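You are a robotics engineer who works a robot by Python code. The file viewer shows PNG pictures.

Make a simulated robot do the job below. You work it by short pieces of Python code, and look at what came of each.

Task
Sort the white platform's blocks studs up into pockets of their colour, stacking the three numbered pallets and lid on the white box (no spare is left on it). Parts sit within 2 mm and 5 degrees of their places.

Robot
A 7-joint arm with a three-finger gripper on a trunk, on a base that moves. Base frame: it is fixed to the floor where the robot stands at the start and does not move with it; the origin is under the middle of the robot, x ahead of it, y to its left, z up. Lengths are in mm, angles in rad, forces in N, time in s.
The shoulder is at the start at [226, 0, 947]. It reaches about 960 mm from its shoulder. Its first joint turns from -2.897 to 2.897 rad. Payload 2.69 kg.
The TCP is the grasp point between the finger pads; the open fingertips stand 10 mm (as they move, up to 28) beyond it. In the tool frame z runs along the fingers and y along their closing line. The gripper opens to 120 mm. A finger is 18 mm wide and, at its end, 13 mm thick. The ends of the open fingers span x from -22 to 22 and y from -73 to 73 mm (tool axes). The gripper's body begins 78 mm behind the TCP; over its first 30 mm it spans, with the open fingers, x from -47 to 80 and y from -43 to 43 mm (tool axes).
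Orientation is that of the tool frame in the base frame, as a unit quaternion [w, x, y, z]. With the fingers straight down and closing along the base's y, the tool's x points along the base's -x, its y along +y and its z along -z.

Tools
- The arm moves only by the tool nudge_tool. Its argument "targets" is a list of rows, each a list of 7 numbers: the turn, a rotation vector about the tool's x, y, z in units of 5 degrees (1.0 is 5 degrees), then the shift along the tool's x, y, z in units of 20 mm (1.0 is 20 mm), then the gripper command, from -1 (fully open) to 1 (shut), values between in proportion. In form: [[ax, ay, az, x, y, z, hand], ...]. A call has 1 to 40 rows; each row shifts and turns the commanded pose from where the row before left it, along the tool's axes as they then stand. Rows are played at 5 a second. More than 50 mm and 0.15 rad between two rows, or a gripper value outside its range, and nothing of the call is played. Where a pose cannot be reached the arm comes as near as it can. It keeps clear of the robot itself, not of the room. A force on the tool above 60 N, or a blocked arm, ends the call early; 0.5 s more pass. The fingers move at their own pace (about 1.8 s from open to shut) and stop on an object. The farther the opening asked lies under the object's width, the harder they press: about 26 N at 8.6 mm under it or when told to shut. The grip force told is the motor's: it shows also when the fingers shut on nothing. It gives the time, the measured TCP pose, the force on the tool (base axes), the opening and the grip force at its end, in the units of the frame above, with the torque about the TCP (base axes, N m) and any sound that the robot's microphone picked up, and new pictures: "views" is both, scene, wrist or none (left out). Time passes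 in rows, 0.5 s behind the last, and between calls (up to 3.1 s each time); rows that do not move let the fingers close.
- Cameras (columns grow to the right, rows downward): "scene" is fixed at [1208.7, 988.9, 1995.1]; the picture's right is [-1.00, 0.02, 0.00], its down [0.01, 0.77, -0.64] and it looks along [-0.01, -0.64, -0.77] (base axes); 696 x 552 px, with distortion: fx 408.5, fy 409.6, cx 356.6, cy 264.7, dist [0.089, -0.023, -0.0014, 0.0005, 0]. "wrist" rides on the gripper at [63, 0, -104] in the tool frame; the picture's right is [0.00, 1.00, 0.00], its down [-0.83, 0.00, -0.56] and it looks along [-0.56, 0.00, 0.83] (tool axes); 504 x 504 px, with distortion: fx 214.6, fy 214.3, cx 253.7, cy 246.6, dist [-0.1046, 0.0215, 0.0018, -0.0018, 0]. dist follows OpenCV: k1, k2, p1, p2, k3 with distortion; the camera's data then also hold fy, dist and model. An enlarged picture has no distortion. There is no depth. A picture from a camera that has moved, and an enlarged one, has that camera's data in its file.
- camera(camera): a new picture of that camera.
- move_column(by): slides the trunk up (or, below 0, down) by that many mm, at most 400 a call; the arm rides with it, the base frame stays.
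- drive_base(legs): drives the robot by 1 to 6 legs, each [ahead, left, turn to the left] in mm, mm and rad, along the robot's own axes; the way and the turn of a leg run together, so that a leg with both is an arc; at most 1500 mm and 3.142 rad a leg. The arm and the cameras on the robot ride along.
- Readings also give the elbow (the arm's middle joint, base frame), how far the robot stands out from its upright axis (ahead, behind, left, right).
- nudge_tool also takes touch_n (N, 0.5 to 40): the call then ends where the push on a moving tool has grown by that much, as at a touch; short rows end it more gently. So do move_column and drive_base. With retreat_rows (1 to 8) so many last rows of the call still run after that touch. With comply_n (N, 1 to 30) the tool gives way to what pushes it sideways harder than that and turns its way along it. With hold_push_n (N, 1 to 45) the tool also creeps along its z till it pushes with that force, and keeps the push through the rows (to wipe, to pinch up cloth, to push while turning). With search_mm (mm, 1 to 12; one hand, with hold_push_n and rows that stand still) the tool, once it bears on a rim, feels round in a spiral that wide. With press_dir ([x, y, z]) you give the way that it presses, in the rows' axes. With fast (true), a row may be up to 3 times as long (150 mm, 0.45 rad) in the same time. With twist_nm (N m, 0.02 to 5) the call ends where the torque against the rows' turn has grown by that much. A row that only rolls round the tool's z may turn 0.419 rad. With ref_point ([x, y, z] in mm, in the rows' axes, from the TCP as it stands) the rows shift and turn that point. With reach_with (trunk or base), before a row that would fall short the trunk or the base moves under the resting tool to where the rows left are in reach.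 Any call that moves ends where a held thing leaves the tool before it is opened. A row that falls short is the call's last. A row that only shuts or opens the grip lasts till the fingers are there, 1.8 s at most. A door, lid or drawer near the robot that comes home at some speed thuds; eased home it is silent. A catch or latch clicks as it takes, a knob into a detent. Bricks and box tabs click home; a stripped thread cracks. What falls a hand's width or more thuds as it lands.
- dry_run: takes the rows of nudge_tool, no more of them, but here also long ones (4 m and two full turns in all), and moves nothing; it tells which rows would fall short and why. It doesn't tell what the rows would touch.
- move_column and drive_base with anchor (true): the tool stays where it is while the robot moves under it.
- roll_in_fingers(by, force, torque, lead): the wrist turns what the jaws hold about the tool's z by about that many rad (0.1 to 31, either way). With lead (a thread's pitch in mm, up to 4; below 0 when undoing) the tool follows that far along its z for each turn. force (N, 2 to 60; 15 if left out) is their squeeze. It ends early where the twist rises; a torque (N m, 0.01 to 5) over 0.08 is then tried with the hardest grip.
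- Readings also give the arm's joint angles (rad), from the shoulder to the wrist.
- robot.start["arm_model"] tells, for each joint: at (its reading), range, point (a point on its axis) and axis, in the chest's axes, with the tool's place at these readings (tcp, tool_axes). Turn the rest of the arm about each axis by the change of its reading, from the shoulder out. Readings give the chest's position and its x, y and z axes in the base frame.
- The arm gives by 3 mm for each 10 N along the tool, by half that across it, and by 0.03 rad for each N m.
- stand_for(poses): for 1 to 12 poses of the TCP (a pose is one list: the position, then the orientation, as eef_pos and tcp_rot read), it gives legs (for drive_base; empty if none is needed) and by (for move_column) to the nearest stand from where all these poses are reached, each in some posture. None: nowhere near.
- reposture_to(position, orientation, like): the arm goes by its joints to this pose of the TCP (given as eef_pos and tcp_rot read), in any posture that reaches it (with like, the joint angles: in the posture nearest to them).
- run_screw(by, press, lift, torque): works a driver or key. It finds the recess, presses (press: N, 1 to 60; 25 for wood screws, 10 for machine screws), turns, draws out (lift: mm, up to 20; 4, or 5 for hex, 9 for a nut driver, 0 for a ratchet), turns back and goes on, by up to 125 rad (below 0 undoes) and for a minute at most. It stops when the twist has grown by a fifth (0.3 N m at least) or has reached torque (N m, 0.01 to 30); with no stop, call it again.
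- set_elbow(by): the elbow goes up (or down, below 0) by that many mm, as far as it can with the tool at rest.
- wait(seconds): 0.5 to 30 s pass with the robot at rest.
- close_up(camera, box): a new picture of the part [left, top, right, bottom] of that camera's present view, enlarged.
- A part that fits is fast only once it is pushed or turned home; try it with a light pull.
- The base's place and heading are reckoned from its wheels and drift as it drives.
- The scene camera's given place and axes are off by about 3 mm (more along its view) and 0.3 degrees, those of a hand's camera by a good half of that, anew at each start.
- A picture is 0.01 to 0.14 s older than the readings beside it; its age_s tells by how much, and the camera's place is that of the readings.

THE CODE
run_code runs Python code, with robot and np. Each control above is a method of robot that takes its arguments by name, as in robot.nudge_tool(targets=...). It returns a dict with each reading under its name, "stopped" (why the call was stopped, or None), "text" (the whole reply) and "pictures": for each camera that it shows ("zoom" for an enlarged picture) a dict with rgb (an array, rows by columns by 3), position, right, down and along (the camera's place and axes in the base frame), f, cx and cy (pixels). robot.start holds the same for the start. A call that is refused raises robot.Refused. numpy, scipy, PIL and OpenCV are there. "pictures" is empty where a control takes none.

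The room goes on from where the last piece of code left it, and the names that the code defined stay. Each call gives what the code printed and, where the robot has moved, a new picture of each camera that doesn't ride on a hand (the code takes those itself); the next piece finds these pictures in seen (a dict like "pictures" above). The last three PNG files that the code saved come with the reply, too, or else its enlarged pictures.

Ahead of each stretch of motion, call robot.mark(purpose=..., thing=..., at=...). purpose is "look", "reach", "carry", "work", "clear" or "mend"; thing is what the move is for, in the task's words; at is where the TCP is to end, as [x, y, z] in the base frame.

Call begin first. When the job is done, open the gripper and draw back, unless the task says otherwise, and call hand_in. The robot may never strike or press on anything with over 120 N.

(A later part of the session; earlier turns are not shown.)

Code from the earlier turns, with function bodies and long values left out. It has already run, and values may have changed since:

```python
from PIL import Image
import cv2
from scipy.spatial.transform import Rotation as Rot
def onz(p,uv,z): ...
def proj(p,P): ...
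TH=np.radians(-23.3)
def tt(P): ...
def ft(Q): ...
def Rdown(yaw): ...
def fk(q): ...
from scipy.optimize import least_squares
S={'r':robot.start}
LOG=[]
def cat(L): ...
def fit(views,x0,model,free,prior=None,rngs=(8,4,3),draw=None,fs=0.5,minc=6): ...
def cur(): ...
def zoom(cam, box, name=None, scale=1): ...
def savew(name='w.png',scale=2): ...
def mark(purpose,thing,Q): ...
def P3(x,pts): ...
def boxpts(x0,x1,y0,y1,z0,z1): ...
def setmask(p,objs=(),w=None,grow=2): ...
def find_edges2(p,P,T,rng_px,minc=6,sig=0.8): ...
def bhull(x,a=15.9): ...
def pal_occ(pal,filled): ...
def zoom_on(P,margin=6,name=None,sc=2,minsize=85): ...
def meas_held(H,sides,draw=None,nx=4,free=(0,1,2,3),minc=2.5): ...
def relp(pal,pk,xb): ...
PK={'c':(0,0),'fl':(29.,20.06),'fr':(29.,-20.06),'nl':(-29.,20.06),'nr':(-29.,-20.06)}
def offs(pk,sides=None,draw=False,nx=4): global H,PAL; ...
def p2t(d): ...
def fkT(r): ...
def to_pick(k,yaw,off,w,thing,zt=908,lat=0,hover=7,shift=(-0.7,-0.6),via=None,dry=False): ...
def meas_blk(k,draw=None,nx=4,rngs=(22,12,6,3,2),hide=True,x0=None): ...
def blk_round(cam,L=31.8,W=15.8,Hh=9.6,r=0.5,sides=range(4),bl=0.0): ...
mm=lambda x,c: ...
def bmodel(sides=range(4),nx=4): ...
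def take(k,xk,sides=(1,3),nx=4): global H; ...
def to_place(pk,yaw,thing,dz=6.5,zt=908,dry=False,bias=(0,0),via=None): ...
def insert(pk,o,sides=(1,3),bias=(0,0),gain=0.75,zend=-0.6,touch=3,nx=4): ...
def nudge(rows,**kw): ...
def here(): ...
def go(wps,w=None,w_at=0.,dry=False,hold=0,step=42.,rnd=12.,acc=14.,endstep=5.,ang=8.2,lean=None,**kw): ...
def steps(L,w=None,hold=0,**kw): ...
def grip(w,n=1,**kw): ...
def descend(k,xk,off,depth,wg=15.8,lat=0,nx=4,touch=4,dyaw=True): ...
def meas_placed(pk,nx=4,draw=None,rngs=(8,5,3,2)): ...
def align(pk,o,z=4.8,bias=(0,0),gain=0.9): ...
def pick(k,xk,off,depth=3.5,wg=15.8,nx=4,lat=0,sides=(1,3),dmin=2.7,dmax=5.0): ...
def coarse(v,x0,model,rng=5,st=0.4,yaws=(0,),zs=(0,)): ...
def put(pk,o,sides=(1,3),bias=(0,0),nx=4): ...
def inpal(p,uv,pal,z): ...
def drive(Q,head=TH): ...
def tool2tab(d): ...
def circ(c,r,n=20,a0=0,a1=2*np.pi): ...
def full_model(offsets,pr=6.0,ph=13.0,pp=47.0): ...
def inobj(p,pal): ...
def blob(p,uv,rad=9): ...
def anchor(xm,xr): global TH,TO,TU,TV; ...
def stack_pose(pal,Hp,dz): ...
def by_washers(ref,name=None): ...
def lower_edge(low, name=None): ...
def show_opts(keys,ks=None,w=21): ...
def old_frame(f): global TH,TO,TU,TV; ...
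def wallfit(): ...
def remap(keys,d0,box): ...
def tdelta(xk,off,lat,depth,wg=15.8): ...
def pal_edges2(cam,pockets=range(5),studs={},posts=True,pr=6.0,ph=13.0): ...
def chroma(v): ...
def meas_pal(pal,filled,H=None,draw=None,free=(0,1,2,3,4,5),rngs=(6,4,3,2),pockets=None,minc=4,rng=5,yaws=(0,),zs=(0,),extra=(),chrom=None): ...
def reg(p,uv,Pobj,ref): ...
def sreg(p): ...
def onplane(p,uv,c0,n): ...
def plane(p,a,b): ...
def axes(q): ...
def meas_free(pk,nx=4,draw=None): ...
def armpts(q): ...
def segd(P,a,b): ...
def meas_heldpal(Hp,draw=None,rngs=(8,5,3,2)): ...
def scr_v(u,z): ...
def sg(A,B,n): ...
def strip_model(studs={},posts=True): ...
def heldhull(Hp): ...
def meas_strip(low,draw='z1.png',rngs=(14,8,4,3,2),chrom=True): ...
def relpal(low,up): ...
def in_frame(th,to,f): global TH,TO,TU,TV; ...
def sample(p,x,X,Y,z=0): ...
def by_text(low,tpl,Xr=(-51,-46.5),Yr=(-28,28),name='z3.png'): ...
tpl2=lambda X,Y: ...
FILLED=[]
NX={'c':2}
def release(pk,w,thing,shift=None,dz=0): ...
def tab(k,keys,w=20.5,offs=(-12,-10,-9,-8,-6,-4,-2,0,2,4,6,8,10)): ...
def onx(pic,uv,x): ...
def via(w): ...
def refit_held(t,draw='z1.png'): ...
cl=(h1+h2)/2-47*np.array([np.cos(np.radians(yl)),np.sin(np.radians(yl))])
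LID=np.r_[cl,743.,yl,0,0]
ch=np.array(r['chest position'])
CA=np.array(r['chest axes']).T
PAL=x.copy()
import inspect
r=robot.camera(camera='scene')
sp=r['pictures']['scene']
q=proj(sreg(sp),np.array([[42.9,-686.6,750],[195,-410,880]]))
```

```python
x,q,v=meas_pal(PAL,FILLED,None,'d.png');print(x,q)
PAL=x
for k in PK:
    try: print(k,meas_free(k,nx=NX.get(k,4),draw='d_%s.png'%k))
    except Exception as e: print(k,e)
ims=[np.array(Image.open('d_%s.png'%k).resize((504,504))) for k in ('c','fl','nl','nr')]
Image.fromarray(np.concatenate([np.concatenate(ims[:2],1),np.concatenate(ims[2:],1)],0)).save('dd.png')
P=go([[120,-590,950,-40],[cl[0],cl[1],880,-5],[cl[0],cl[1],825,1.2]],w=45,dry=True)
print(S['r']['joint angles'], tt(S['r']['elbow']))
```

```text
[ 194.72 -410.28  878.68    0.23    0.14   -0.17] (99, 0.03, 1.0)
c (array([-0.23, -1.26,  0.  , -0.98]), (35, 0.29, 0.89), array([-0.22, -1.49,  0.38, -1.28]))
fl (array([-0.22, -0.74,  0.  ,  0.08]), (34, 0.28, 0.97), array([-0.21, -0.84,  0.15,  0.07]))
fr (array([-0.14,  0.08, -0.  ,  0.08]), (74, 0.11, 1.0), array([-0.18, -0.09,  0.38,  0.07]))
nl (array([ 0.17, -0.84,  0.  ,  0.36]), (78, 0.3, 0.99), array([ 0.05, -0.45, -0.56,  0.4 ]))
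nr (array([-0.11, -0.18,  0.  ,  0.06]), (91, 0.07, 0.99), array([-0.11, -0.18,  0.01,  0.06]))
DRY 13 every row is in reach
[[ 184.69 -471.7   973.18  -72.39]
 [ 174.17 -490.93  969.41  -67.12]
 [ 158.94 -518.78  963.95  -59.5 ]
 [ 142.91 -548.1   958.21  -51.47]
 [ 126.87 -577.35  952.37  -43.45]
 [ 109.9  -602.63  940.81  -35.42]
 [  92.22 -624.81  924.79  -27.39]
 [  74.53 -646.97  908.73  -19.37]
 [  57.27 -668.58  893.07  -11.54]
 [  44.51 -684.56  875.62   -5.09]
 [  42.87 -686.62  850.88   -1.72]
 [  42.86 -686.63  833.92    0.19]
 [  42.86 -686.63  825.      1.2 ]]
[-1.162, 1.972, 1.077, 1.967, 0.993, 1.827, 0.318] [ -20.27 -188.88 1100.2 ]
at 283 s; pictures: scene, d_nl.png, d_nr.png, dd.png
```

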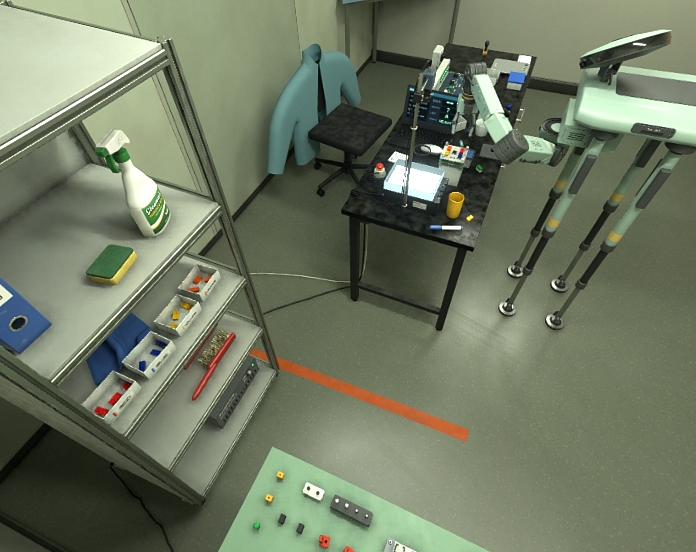

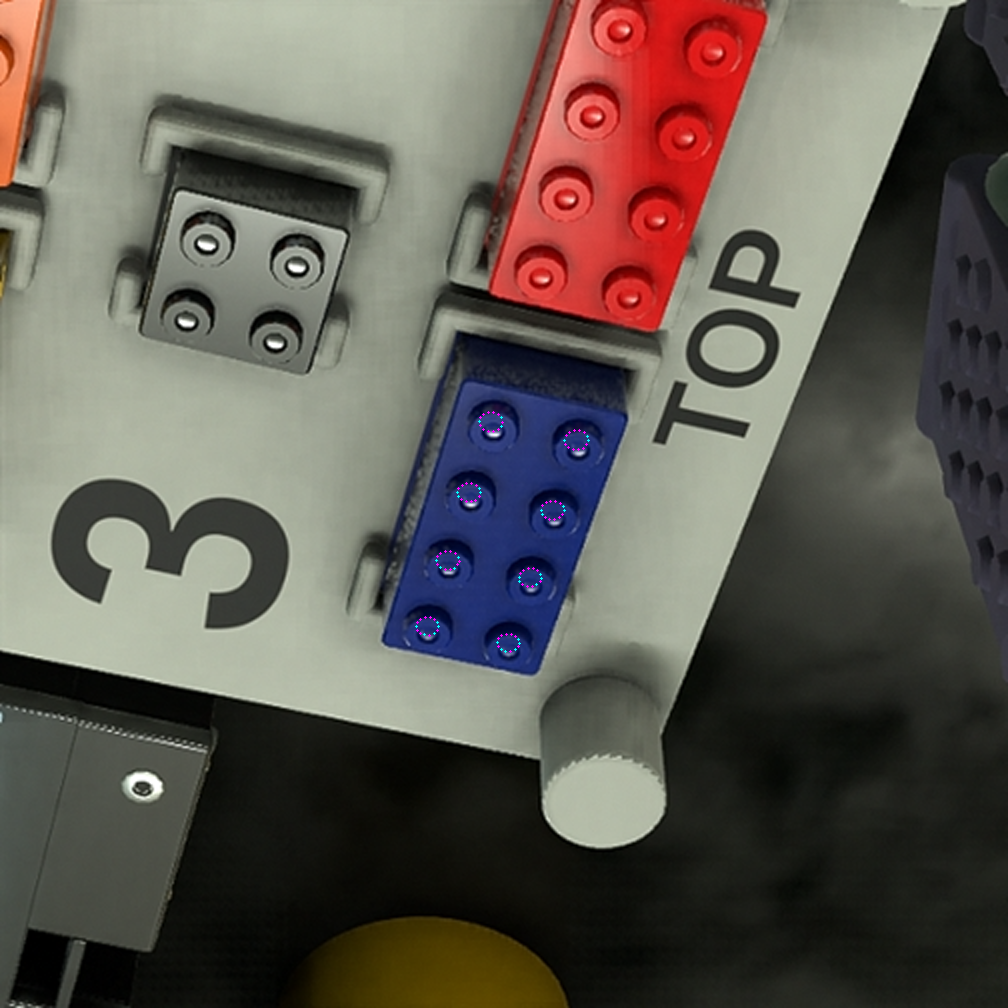

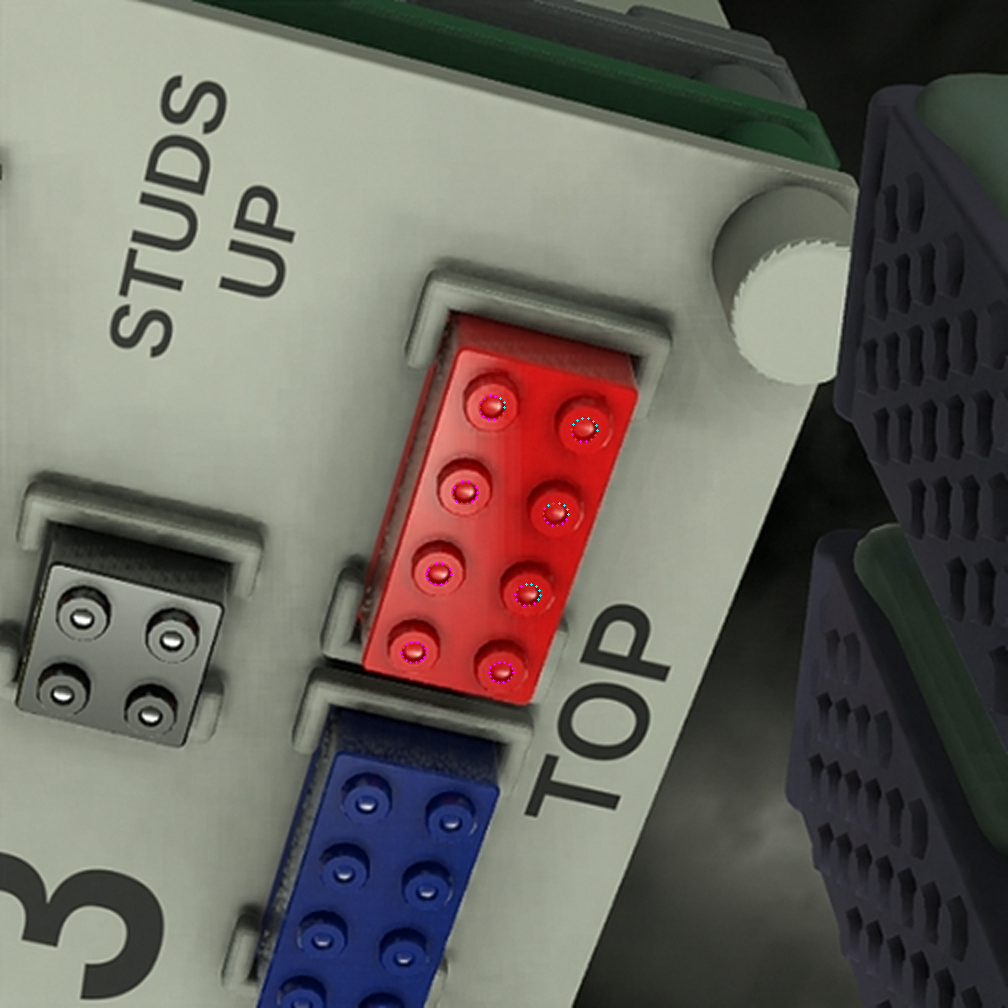

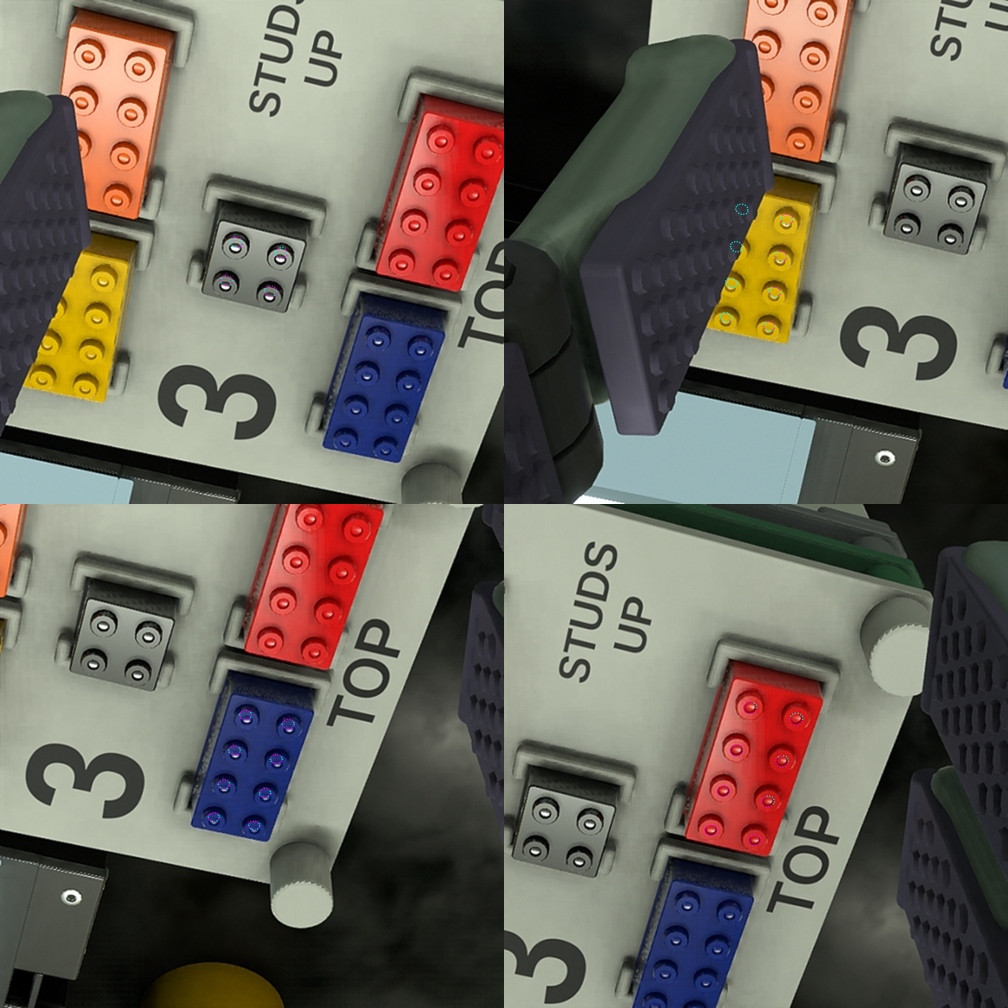

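```python
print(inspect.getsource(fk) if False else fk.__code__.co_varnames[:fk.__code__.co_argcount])
q0=np.array(S['r']['joint angles']);print(S['r']['chest position'],ch,CA.round(3))
o=fk(q0);print([np.shape(a) for a in o])
ch=np.array(S['r']['chest position'],float)
print(armpts(q0).round(0))
for L in LOG[-140:]:
    if 'elbow' in L:
        p=tt(np.array(L['eef_pos']))
        if p[1]<-520: print(L['time'],p.round(0),tt(np.array(L['elbow'])).round(0),L['joint angles'],L['chest position'][2])
print({k:v for k,v in S['r'].items() if k not in('pictures','text')})
```

```text
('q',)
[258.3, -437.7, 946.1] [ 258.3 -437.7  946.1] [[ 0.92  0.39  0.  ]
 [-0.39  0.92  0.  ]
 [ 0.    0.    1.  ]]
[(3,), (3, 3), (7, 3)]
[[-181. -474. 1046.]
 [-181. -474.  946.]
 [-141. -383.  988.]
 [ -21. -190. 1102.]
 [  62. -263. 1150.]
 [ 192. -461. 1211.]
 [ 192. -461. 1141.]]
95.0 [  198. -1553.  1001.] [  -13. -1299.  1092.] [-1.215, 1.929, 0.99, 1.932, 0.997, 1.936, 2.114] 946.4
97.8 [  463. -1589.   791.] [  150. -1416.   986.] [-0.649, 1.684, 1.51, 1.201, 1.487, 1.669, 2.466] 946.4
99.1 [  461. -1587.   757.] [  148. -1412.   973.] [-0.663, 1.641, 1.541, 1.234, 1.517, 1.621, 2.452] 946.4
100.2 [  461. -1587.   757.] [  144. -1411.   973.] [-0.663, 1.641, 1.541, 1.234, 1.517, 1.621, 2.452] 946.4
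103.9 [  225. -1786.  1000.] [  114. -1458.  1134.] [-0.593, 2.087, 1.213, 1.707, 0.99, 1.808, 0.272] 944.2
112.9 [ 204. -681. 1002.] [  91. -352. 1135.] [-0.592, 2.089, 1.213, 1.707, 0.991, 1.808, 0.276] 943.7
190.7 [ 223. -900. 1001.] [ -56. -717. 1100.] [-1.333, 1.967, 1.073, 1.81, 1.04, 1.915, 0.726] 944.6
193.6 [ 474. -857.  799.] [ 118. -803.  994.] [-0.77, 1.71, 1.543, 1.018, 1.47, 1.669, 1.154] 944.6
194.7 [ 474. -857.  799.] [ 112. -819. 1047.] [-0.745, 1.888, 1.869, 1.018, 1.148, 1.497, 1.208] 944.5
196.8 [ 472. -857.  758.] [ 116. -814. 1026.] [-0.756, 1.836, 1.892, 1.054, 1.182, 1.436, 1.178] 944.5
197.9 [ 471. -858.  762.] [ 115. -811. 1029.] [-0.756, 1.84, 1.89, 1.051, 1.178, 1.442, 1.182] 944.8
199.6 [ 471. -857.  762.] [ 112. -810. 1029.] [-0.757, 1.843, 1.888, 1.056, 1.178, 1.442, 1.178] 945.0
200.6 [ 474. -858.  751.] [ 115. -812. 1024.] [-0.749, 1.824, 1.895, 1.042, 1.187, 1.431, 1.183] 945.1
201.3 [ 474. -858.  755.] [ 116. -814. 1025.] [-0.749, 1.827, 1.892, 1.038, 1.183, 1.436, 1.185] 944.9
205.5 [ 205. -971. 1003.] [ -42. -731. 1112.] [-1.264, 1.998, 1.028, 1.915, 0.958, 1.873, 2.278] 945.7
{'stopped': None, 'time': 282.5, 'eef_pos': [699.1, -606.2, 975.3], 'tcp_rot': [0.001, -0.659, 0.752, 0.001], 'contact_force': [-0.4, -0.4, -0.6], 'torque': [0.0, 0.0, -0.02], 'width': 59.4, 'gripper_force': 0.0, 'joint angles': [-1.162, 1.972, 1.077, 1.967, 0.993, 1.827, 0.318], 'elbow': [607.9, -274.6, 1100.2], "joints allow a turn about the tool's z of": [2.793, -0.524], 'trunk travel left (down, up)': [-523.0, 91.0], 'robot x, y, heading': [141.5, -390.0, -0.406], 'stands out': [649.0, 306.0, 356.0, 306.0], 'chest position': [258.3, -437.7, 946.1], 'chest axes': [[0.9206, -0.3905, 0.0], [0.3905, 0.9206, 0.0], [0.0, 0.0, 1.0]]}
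at 283 s; pictures: none, as the robot has not moved
```

```python
am=robot.start['arm_model'];print(am if len(str(am))<2500 else str(am)[:2500])
for L in LOG[-60::4]:
    print(L['time'],tt(np.array(L['eef_pos'])).round(0),L['joint angles'],L.get("joints allow a turn about the tool's z of"),tt(np.array(L['elbow'])).round(0))
print([l for l in S['r']['text'].split('\n') if 'allow' in l])
def simq(P,q):
    out=[]
    q=np.array(q,float);p0,R0,_=fk(q);pc,Rc=cur();off=CA.T@(pc-ch)-p0;dR=(CA.T@Rc)@R0.T
    for w in P:
        pt=CA.T@(ft(w[:3])-ch)-off;Rt=dR.T@CA.T@Rdown(TH+np.radians(w[3]))
        for it in range(20):
            p,R,_=fk(q);e=np.r_[(pt-p)/1000,Rot.from_matrix(Rt@R.T).as_rotvec()]
            J=np.zeros((6,7))
            for i in range(7):
                d=q.copy();d[i]+=1e-5;p2,R2,_=fk(d);J[:,i]=np.r_[(p2-p)/1000,Rot.from_matrix(R2@R.T).as_rotvec()]/1e-5
            q=q+np.linalg.pinv(J)@e
        out.append(q.copy())
    return out
PP=np.r_[P,[[cl[0],cl[1],775,1.2]]]
for w,q in zip(PP,simq(PP,q0)): print(w.round(0),q.round(2),armpts(q)[3].round(0),armpts(q)[4].round(0))
```

```text
{'at': [0.81891, 2.16002, 1.05348, 1.54689, 0.92398, 2.00887, 0.46653], 'range': [[-2.86234, 2.86234], [-1.15192, 2.16421], [-2.56563, 2.56563], [0.03491, 2.56563], [-2.86234, 2.86234], [-2.00713, 2.00713], [-3.00197, 3.00197]], 'point': [[100.0, 0.0, 100.0], [100.0, 0.0, 0.0], [161.3, -65.6, 60.0], [275.4, -232.5, 214.6], [203.0, -300.5, 282.7], [5.0, -400.2, 386.6], [5.0, -400.2, 316.6]], 'axis': [[0.0, 0.0, -1.0], [-0.7303, -0.6831, 0.0], [0.5679, -0.6072, 0.5557], [-0.0313, -0.6906, -0.7226], [-0.8087, -0.4074, 0.4243], [0.4499, -0.8931, 0.0], [-0.0002, -0.0001, -1.0]], 'slides': [False, False, False, False, False, False, False], 'tcp': [5.0, -400.2, 151.2], 'tool_axes':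 [[-1.0, -0.0002, 0.0002], [-0.0002, 1.0, -0.0001], [-0.0002, -0.0001, -1.0]]}
183.4 [ 226. -394.  897.] [-1.29, 1.827, 1.239, 1.957, 1.203, 1.765, 0.771] [2.269, -1.222] [ -46. -172. 1044.]
193.6 [ 474. -857.  799.] [-0.77, 1.71, 1.543, 1.018, 1.47, 1.669, 1.154] [1.745, -4.189] [ 118. -803.  994.]
199.6 [ 471. -857.  762.] [-0.757, 1.843, 1.888, 1.056, 1.178, 1.442, 1.178] [1.745, -4.363] [ 112. -810. 1029.]
210.2 [ 186. -420. 1002.] [-1.264, 1.998, 1.03, 1.913, 0.958, 1.874, 2.278] None [ -51. -179. 1109.]
218.1 [ 347. -261.  876.] [-1.131, 1.939, 1.566, 1.408, 1.206, 1.639, 1.424] [1.571, -4.538] [  -2. -186. 1075.]
223.7 [ 196. -409.  916.] [-1.307, 1.951, 1.208, 2.039, 1.065, 1.702, 0.719] [2.443, -0.349] [ -62. -166. 1088.]
230.3 [ 353. -172.  860.] [-1.155, 1.899, 1.616, 1.225, 1.248, 1.637, -0.187] [3.142, -2.967] [  -7. -177. 1060.]
237.0 [ 167. -441.  911.] [-1.326, 1.995, 1.182, 2.15, 1.007, 1.634, -2.517] [5.585, -0.175] [ -68. -169. 1105.]
243.3 [ 401. -181.  862.] [-0.97, 1.772, 1.459, 0.97, 1.468, 1.775, 0.124] [2.793, -3.142] [  47. -205. 1022.]
249.1 [ 225. -385.  911.] [-1.262, 1.854, 1.21, 1.946, 1.162, 1.784, 0.766] [2.269, -1.047] [ -41. -161. 1055.]
255.1 [ 388. -158.  861.] [-1.018, 1.831, 1.569, 0.974, 1.356, 1.716, 0.227] [2.793, -3.316] [  35. -196. 1039.]
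261.7 [ 166. -382.  911.] [-1.447, 1.946, 1.176, 2.122, 1.047, 1.684, -2.375] [5.411, -0.175] [-105. -148. 1088.]
268.6 [ 327. -156.  862.] [-1.222, 1.77, 1.419, 1.278, 1.417, 1.773, 0.173] [2.793, -3.316] [ -24. -158. 1023.]
273.6 [ 318. -166.  859.] [-1.255, 1.777, 1.428, 1.354, 1.398, 1.749, 0.426] [2.443, -3.491] [ -38. -153. 1023.]
279.3 [ 224. -438.  912.] [-1.141, 1.838, 1.19, 1.977, 1.169, 1.798, 0.611] [2.443, -1.571] [  -8. -174. 1051.]
["joints allow a turn about the tool's z of: [2.793, -0.524]"]
[ 185. -472.  973.  -72.] [-1.16  1.99  1.08  1.99  0.98  1.8   0.25] [ -21. -192. 1107.] [  61. -268. 1153.]
[ 174. -491.  969.  -67.] [-1.15  2.02  1.08  2.02  0.95  1.76  0.11] [ -20. -199. 1117.] [  58. -280. 1159.]
[ 159. -519.  964.  -59.] [-1.13  2.07  1.09  2.07  0.9   1.69 -0.08] [ -19. -210. 1133.] [  55. -299. 1169.]
[ 143. -548.  958.  -51.] [-1.1   2.13  1.1   2.11  0.85  1.62 -0.28] [ -17. -226. 1152.] [  51. -321. 1181.]
[ 127. -577.  952.  -43.] [-1.07  2.2   1.11  2.14  0.81  1.55 -0.47] [ -16. -245. 1172.] [  47. -345. 1194.]
[ 110. -603.  941.  -35.] [-1.04  2.27  1.13  2.19  0.77  1.46 -0.66] [ -16. -263. 1189.] [  41. -368. 1203.]
[  92. -625.  925.  -27.] [-1.    2.34  1.15  2.23  0.74  1.37 -0.84] [ -18. -282. 1206.] [  34. -391. 1209.]
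[  75. -647.  909.  -19.] [-0.96  2.41  1.19  2.27  0.7   1.27 -1.02] [ -21. -306. 1224.] [  26. -417. 1216.]
[  57. -669.  893.  -12.] [-0.9   2.49  1.23  2.3   0.66  1.18 -1.19] [ -25. -333. 1241.] [  18. -445. 1222.]
[  45. -685.  876.   -5.] [-0.84  2.57  1.29  2.33  0.63  1.09 -1.32] [ -29. -359. 1254.] [  10. -469. 1225.]
[  43. -687.  851.   -2.] [-0.78  2.61  1.38  2.36  0.64  0.99 -1.38] [ -29. -375. 1259.] [  11. -482. 1220.]
[  43. -687.  834.    0.] [-0.72  2.63  1.46  2.38  0.66  0.93 -1.41] [ -26. -386. 1261.] [  12. -491. 1215.]
[  43. -687.  825.    1.] [-0.69  2.63  1.51  2.39  0.66  0.9  -1.43] [ -25. -392. 1262.] [  14. -495. 1213.]
[  43. -687.  775.    1.] [-0.47  2.64  1.79  2.43  0.77  0.75 -1.5 ] [  -4. -425. 1258.] [  29. -519. 1191.]
at 283 s; pictures: none, as the robot has not moved
```

```python
def ikq2(w,q2,q,dz=0):
    q=np.array(q,float);p0,R0,_=fk(q0);pc,Rc=cur();off=CA.T@(pc-ch)-p0;dR=(CA.T@Rc)@R0.T
    pt=CA.T@(ft(np.array(w[:3],float))-ch-[0,0,dz])-off;Rt=dR.T@CA.T@Rdown(TH+np.radians(w[3]))
    def f(y):
        p,R,_=fk(np.r_[y[0],q2,y[1:]]);return np.r_[(pt-p)/1000,Rot.from_matrix(Rt@R.T).as_rotvec()]
    s=least_squares(f,np.r_[q[0],q[2:]]);return np.r_[s.x[0],q2,s.x[1:]],np.abs(s.fun).max()
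for z in (880,825,775):
  for dz in (0,):
    q=np.array([-0.6,2.1,1.5,2.3,1.0,1.2,-1.])
    for q2 in (2.15,2.05,1.95,1.85,1.75,1.65,1.55):
        q,e=ikq2([cl[0],cl[1],z,1.2],q2,q,dz);A=armpts(q)+[0,0,dz]
        print(z,dz,q.round(2),round(e,4),A[3].round(0),A[4].round(0),A[5].round(0))
```

```text
880 0 [-0.64  2.15  1.22  2.32  0.92  1.41 -1.76] 0.0 [  76. -327. 1153.] [  84. -447. 1156.] [  44. -685. 1116.]
880 0 [-0.6   2.05  1.2   2.32  0.98  1.49 -1.82] 0.0 [  98. -328. 1124.] [ 100. -448. 1135.] [  44. -685. 1116.]
880 0 [-0.55  1.95  1.17  2.32  1.03  1.59 -1.88] 0.0 [ 118. -332. 1092.] [ 114. -451. 1112.] [  44. -685. 1116.]
880 0 [-0.5   1.85  1.13  2.32  1.07  1.68 -1.94] 0.0 [ 135. -340. 1060.] [ 126. -456. 1089.] [  44. -685. 1116.]
880 0 [-0.45  1.75  1.1   2.32  1.11  1.78 -1.99] 0.0 [ 150. -351. 1026.] [ 137. -464. 1065.] [  44. -685. 1116.]
880 0 [-0.4   1.65  1.06  2.32  1.15  1.88 -2.04] 0.0 [ 161. -366.  992.] [ 145. -475. 1041.] [  44. -685. 1116.]
880 0 [-0.34  1.55  1.01  2.32  1.18  1.99 -2.09] 0.0 [ 169. -385.  958.] [ 151. -489. 1017.] [  44. -685. 1116.]
825 0 [-0.6   2.15  1.38  2.39  1.03  1.27 -1.8 ] 0.0 [  85. -337. 1149.] [  92. -456. 1133.] [  44. -685. 1061.]
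825 0 [-0.58  2.05  1.35  2.39  1.09  1.36 -1.85] 0.0 [ 104. -333. 1119.] [ 105. -453. 1111.] [  44. -685. 1061.]
825 0 [-0.55  1.95  1.32  2.39  1.13  1.46 -1.89] 0.0 [ 120. -333. 1087.] [ 116. -453. 1089.] [  44. -685. 1061.]
825 0 [-0.52  1.85  1.29  2.39  1.18  1.55 -1.93] 0.0 [ 135. -335. 1055.] [ 127. -455. 1066.] [  44. -685. 1061.]
825 0 [-0.49  1.75  1.26  2.39  1.22  1.65 -1.97] 0.0 [ 147. -341. 1021.] [ 135. -459. 1042.] [  44. -685. 1061.]
825 0 [-0.46  1.65  1.22  2.39  1.26  1.75 -2.01] 0.0 [ 156. -349.  987.] [ 142. -465. 1018.] [  44. -685. 1061.]
825 0 [-0.42  1.55  1.18  2.39  1.29  1.85 -2.04] 0.0 [ 163. -361.  952.] [ 146. -473.  993.] [  44. -685. 1061.]
775 0 [-0.54  2.15  1.55  2.43  1.16  1.15 -1.84] 0.0 [  96. -353. 1144.] [ 100. -468. 1110.] [  44. -685. 1011.]
775 0 [-0.53  2.05  1.52  2.43  1.21  1.25 -1.88] 0.0 [ 112. -345. 1114.] [ 111. -463. 1089.] [  44. -685. 1011.]
775 0 [-0.53  1.95  1.48  2.43  1.25  1.34 -1.92] 0.0 [ 126. -340. 1082.] [ 121. -460. 1067.] [  44. -685. 1011.]
775 0 [-0.51  1.85  1.45  2.43  1.3   1.44 -1.95] 0.0 [ 138. -338. 1049.] [ 129. -458. 1044.] [  44. -685. 1011.]
775 0 [-0.5   1.75  1.41  2.43  1.34  1.53 -1.97] 0.0 [ 147. -338. 1016.] [ 136. -458. 1020.] [  44. -685. 1011.]
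775 0 [-0.48  1.65  1.38  2.43  1.37  1.63 -2.  ] 0.0 [ 154. -342.  981.] [ 140. -461.  996.] [  44. -685. 1011.]
775 0 [-0.46  1.55  1.34  2.43  1.41  1.73 -2.01] 0.0 [ 158. -348.  947.] [ 143. -465.  971.] [  44. -685. 1011.]
at 283 s; pictures: none, as the robot has not moved
```

```python
def simto(qa,qb,n=20):
    q=np.array(qa,float);pa,Ra,_=fk(q);pb,Rb,_=fk(np.array(qb,float));rv=Rot.from_matrix(Rb@Ra.T).as_rotvec()
    for f in np.linspace(0,1,n+1)[1:]:
        pt=pa+f*(pb-pa);Rt=Rot.from_rotvec(rv*f).as_matrix()@Ra
        for it in range(4):
            p,R,_=fk(q);e=np.r_[(pt-p)/1000,Rot.from_matrix(Rt@R.T).as_rotvec()];J=np.zeros((6,7))
            for i in range(7):
                d=q.copy();d[i]+=1e-5;p2,R2,_=fk(d);J[:,i]=np.r_[(p2-p)/1000,Rot.from_matrix(R2@R.T).as_rotvec()]/1e-5
            q=q+np.linalg.pinv(J)@e
    return q
LL=[L for L in LOG if 'joint angles' in L]
for a,b in zip(LL[:-1],LL[1:]):
    qa,qb=np.array(a['joint angles']),np.array(b['joint angles'])
    if np.abs(qa-qb)[:6].max()>0.35: print(b['time'],qa[:6],'->',qb[:6],'sim q2 %.2f'%simto(qa,qb)[1])
```

```text
7.8 [0.82 2.16 1.05 1.55 0.92 2.01] -> [-1.42  1.89  0.91  2.25  0.88  1.83] sim q2 1.18
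20.1 [-1.21  1.8   1.32  2.04  1.25  1.68] -> [-1.32  1.85  1.32  1.61  1.27  1.8 ] sim q2 1.81
31.6 [-1.31  1.94  1.58  1.5   1.2   1.58] -> [-1.1   1.81  1.27  1.91  1.24  1.76] sim q2 1.82
39.1 [-1.09  1.8   1.29  1.93  1.25  1.75] -> [-1.23  1.95  1.58  1.41  1.2   1.62] sim q2 1.93
43.9 [-1.24  1.93  1.59  1.43  1.21  1.6 ] -> [-1.25  1.92  1.32  2.    1.15  1.64] sim q2 1.97
51.4 [-1.25  1.92  1.33  2.01  1.15  1.63] -> [-1.14  1.77  1.4   1.3   1.42  1.78] sim q2 1.79
56.8 [-1.15  1.76  1.41  1.33  1.42  1.77] -> [-1.32  1.93  1.27  2.09  1.1   1.64] sim q2 1.91
62.5 [-1.32  1.92  1.28  2.09  1.12  1.63] -> [-1.35  1.95  1.56  1.48  1.2   1.61] sim q2 1.99
68.3 [-1.36  1.94  1.57  1.51  1.21  1.59] -> [-1.25  1.93  1.26  2.1   1.11  1.64] sim q2 2.41
74.4 [-1.25  1.92  1.28  2.11  1.12  1.62] -> [-0.85  1.8   1.47  0.99  1.43  1.78] sim q2 1.76
80.2 [-0.86  1.78  1.48  1.02  1.44  1.76] -> [-1.2   1.84  1.29  1.9   1.22  1.73] sim q2 1.74
97.8 [-1.22  1.93  0.99  1.93  1.    1.94] -> [-0.65  1.68  1.51  1.2   1.49  1.67] sim q2 1.69
103.9 [-0.66  1.64  1.54  1.23  1.52  1.62] -> [-0.59  2.09  1.21  1.71  0.99  1.81] sim q2 2.14
115.7 [-0.59  2.09  1.21  1.71  0.99  1.81] -> [-1.33  1.85  1.24  2.07  1.16  1.71] sim q2 1.74
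123.1 [-1.33  1.84  1.26  2.09  1.18  1.69] -> [-1.15  1.96  1.66  1.24  1.17  1.62] sim q2 1.98
132.1 [-1.16  1.95  1.67  1.26  1.18  1.6 ] -> [-1.21  1.85  1.22  1.96  1.17  1.78] sim q2 2.58
139.2 [-1.21  1.83  1.23  1.97  1.19  1.77] -> [-0.98  1.9   1.67  1.    1.24  1.67] sim q2 1.90
144.4 [-0.99  1.89  1.67  1.02  1.25  1.66] -> [-1.36  1.97  1.25  2.05  1.07  1.65] sim q2 2.00
152.3 [-1.36  1.96  1.27  2.06  1.09  1.64] -> [-1.11  1.93  1.64  1.17  1.21  1.65] sim q2 2.05
157.9 [-1.1   1.91  1.65  1.16  1.23  1.64] -> [-1.35  1.93  1.19  2.16  1.06  1.67] sim q2 2.27
164.1 [-1.35  1.93  1.21  2.16  1.07  1.65] -> [-1.28  1.82  1.4   1.57  1.32  1.74] sim q2 1.69
169.9 [-1.29  1.8   1.41  1.57  1.34  1.72] -> [-1.46  1.92  1.19  2.11  1.07  1.7 ] sim q2 2.12
175.4 [-1.46  1.91  1.21  2.13  1.09  1.68] -> [-1.46  1.82  1.35  1.72  1.29  1.75] sim q2 1.67
193.6 [-1.33  1.97  1.07  1.81  1.04  1.92] -> [-0.77  1.71  1.54  1.02  1.47  1.67] sim q2 1.71
205.5 [-0.75  1.83  1.89  1.04  1.18  1.44] -> [-1.26  2.    1.03  1.92  0.96  1.87] sim q2 2.10
218.1 [-1.33  1.84  1.19  2.15  1.13  1.72] -> [-1.13  1.94  1.57  1.41  1.21  1.64] sim q2 1.92
223.0 [-1.14  1.93  1.58  1.43  1.22  1.62] -> [-1.3   1.96  1.2   2.03  1.06  1.71] sim q2 2.12
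229.1 [-1.31  1.94  1.22  2.05  1.07  1.69] -> [-1.15  1.91  1.61  1.2   1.24  1.66] sim q2 1.95
235.0 [-1.16  1.9   1.62  1.23  1.25  1.64] -> [-1.33  2.01  1.17  2.13  0.99  1.64] sim q2 2.40
241.3 [-1.33  2.    1.18  2.15  1.01  1.63] -> [-0.97  1.78  1.45  0.96  1.46  1.79] sim q2 1.75
246.8 [-0.97  1.77  1.46  0.97  1.47  1.77] -> [-1.26  1.86  1.19  1.93  1.15  1.8 ] sim q2 1.77
252.2 [-1.26  1.85  1.21  1.95  1.16  1.78] -> [-1.01  1.85  1.56  0.96  1.35  1.74] sim q2 1.85
259.1 [-1.02  1.83  1.57  0.97  1.36  1.72] -> [-1.45  1.95  1.16  2.1   1.03  1.7 ] sim q2 2.25
265.8 [-1.45  1.95  1.18  2.12  1.05  1.68] -> [-1.22  1.78  1.41  1.28  1.41  1.78] sim q2 1.71
276.6 [-1.25  1.78  1.43  1.35  1.4   1.75] -> [-1.14  1.85  1.18  1.96  1.15  1.81] sim q2 1.85
at 283 s; pictures: none, as the robot has not moved
```

```python
Q=[cl[0],cl[1],818,1.2]
mark('reach','lid',[cl[0],cl[1],774])
go([[115,-590,940,-38],[cl[0]+4,cl[1]+6,868,-4],Q],w=44,rnd=22.)
savew()
v=zoom_on(P3(LID,boxpts(-54,54,-54,54,0,18)),6,'z.png',2)
```

```text
t 285.5 stop None | T [  43.2 -687.2  817.2] yaw 1.35 tilt [0.1  0.07] | w 44.3 gf 0.0 F [-0.1, -0.4, 0.1] | elbow [ 131. -334. 1066.] q [-0.531, 1.89, 1.323, 2.4, 1.178, 1.497, -1.927] chest z 945.8
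  measured - commanded [ 0.37 -0.56 -0.79] [ 0.07 -0.1   0.15]
at 285 s; pictures: scene, w.png, z.png
```

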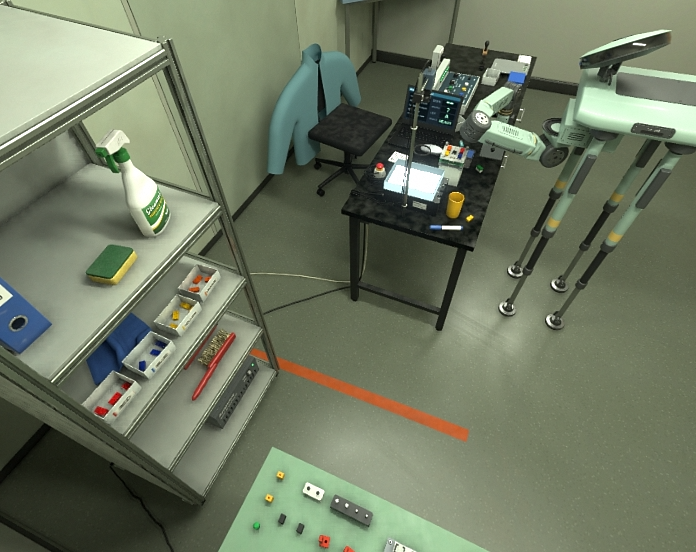

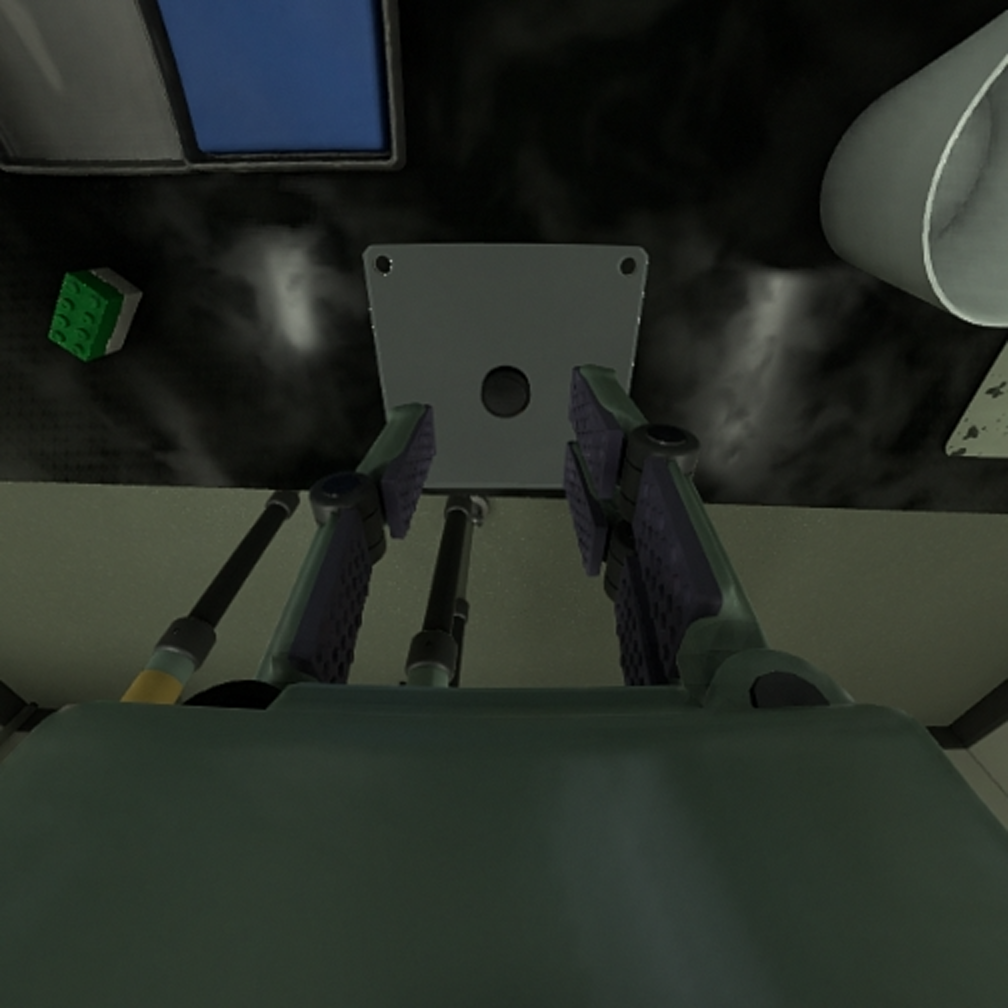

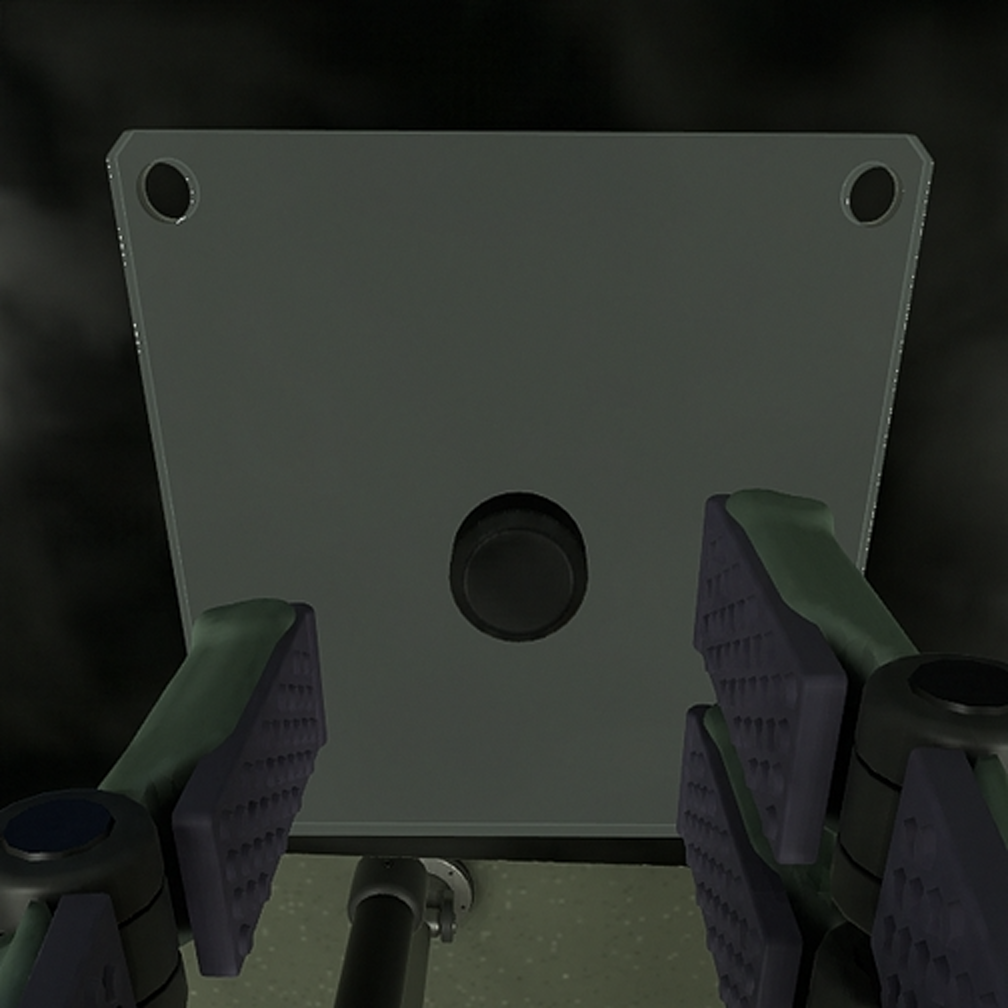

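```python
LV=v
def gam(im,k=2.2): return np.clip(im.astype(float)*k,0,255).astype(np.uint8)
h1=zoom_on(P3(LID,boxpts(40,54,40,54,0,0)),2,None,minsize=42)
h2=zoom_on(P3(LID,boxpts(40,54,-54,-40,0,0)),2,None,minsize=42)
kn=zoom_on(P3(LID,boxpts(-10,10,-10,10,0,18)),2,None,minsize=42)
Image.fromarray(np.concatenate([gam(h1['rgb']),gam(h2['rgb']),gam(kn['rgb'],3)],1)).save('z.png')
for uv in ([168,190],[872,194],[518,567]):
    uv=(np.array(uv)-.5)/2
    print([tt(onz(LV,uv,z)).round(1) for z in (741.5,743,758)])
for uv in ([130,130],[520,131],[915,134],[300,836],[670,837]):
    print(tt(onz(LV,(np.array(uv)-.5)/2,743)).round(1))
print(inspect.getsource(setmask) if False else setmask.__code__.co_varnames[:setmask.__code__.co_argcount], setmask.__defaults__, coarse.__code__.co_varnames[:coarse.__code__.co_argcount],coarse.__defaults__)
```

```text
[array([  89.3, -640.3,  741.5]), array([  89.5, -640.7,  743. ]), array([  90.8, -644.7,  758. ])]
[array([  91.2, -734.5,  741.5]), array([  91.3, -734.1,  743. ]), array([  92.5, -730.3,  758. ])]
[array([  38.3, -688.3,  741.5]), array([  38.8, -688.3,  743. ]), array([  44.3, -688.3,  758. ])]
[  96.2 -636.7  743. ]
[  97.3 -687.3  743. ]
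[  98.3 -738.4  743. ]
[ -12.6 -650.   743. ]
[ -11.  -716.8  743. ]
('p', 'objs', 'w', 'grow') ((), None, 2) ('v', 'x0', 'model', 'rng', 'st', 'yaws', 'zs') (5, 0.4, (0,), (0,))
at 285 s; pictures: z.png
```

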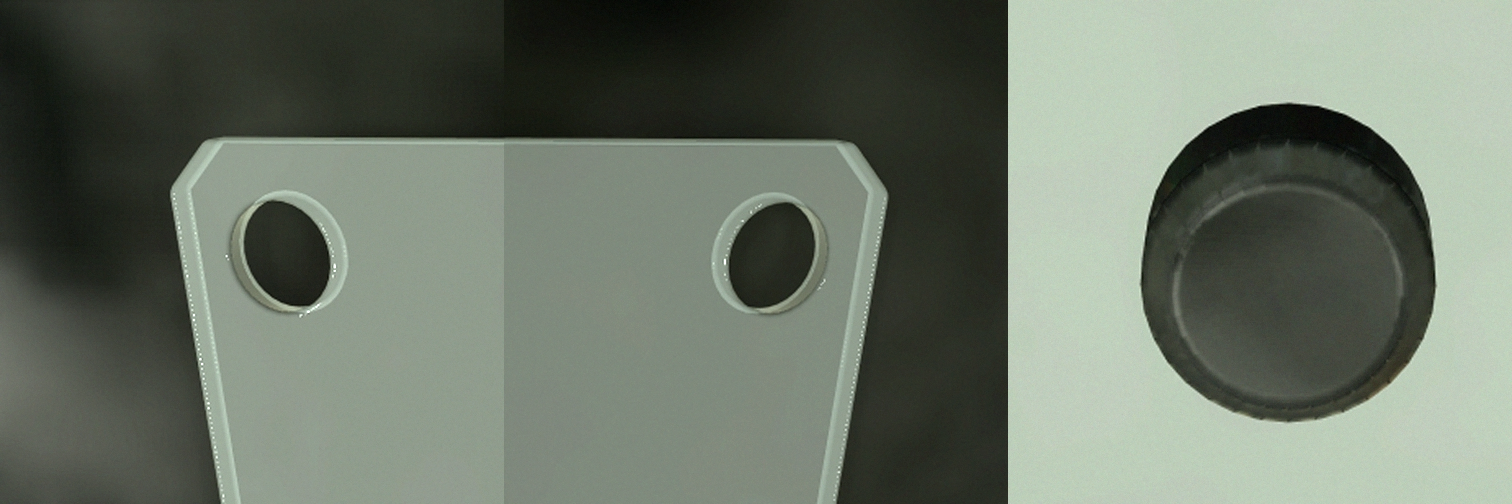

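```python
def lid_edges(cam,r=3.7,t=3.0,outer=True,hw=54.,both=True):
    o=[]
    for sy in(-1,1):
        o.append(circ((47,47*sy,0),r,28))
        if both: o.append(circ((47,47*sy,-t),r,28))
    if outer:
        z=lambda c: -t if c>hw else 0.
        o+= [sg((hw,-45,z(cam[0])),(hw,45,z(cam[0])),30),sg((-hw,-22,0),(-hw,22,0),14),sg((0,hw,0),(45,hw,0),16),sg((0,-hw,0),(45,-hw,0),16)]
    return cat(o)
for vv in (h1,h2,LV): setmask(vv,[],grow=2)
x=np.r_[43.26,-688.35,743,1.16,0,0,3.7,3.0]
x,q=fit([h1,h2],x,lambda x,c:lid_edges(c,x[6],x[7],False),[0,1,2,3,6,7],rngs=(6,4,3),draw='d.png',minc=2.5);print(x,q)
LIDD=x[6:].copy()
x2,q=fit([LV],x,lambda x,c:lid_edges(c,x[6],x[7],True),[0,1,2,3],rngs=(4,3,2),draw='d2.png',minc=2.5);print(x2,q)
```

```text
[  43.18 -688.33  743.52    1.13    0.      0.      3.66    3.93] (79, 0.5, 0.77)
[  43.2  -688.26  743.92    1.16    0.      0.      3.66    3.93] (150, 0.18, 0.97)
at 285 s; pictures: d2.png
```

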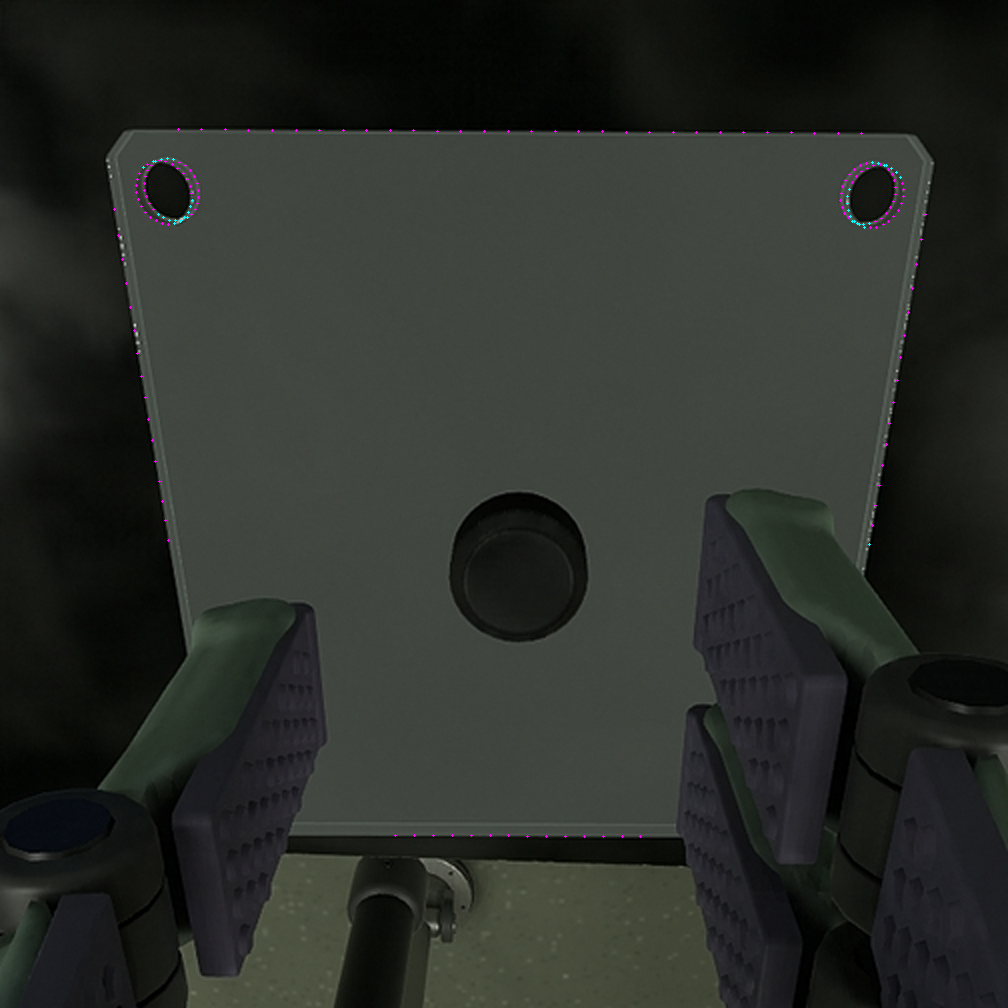

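```python
LID=x2[:6].copy()
Q=[LID[0],LID[1],774.6,LID[3]]
mark('reach','lid',Q)
go([Q],w=34)
savew()
v=zoom_on(P3(LID,boxpts(-54,54,-54,54,0,18)),6,'z.png',2)
setmask(v,[],grow=2)
x3,q=fit([v],np.r_[LID,LIDD],lambda x,c:lid_edges(c,x[6],x[7],True),[0,1,2,3],rngs=(6,4,3,2),minc=2.5);print(x3,q)
print(tt(cur()[0])-x3[:3])
```

```text
t 286.7 stop None | T [  44.1 -688.1  774.5] yaw 1.34 tilt [ 0.07 -0.  ] | w 34.3 gf 0.1 F [0.0, 0.3, -1.0] | elbow [ 136. -343. 1051.] q [-0.504, 1.861, 1.452, 2.428, 1.292, 1.431, -1.953] chest z 945.8
  measured - commanded [ 0.89  0.11 -0.14] [-0.   -0.07  0.18]
[  43.61 -686.91  743.5     1.09    0.      0.      3.66    3.93] (152, 0.23, 0.95)
[ 0.49 -1.24 30.96]
at 287 s; pictures: scene, w.png, z.png
```

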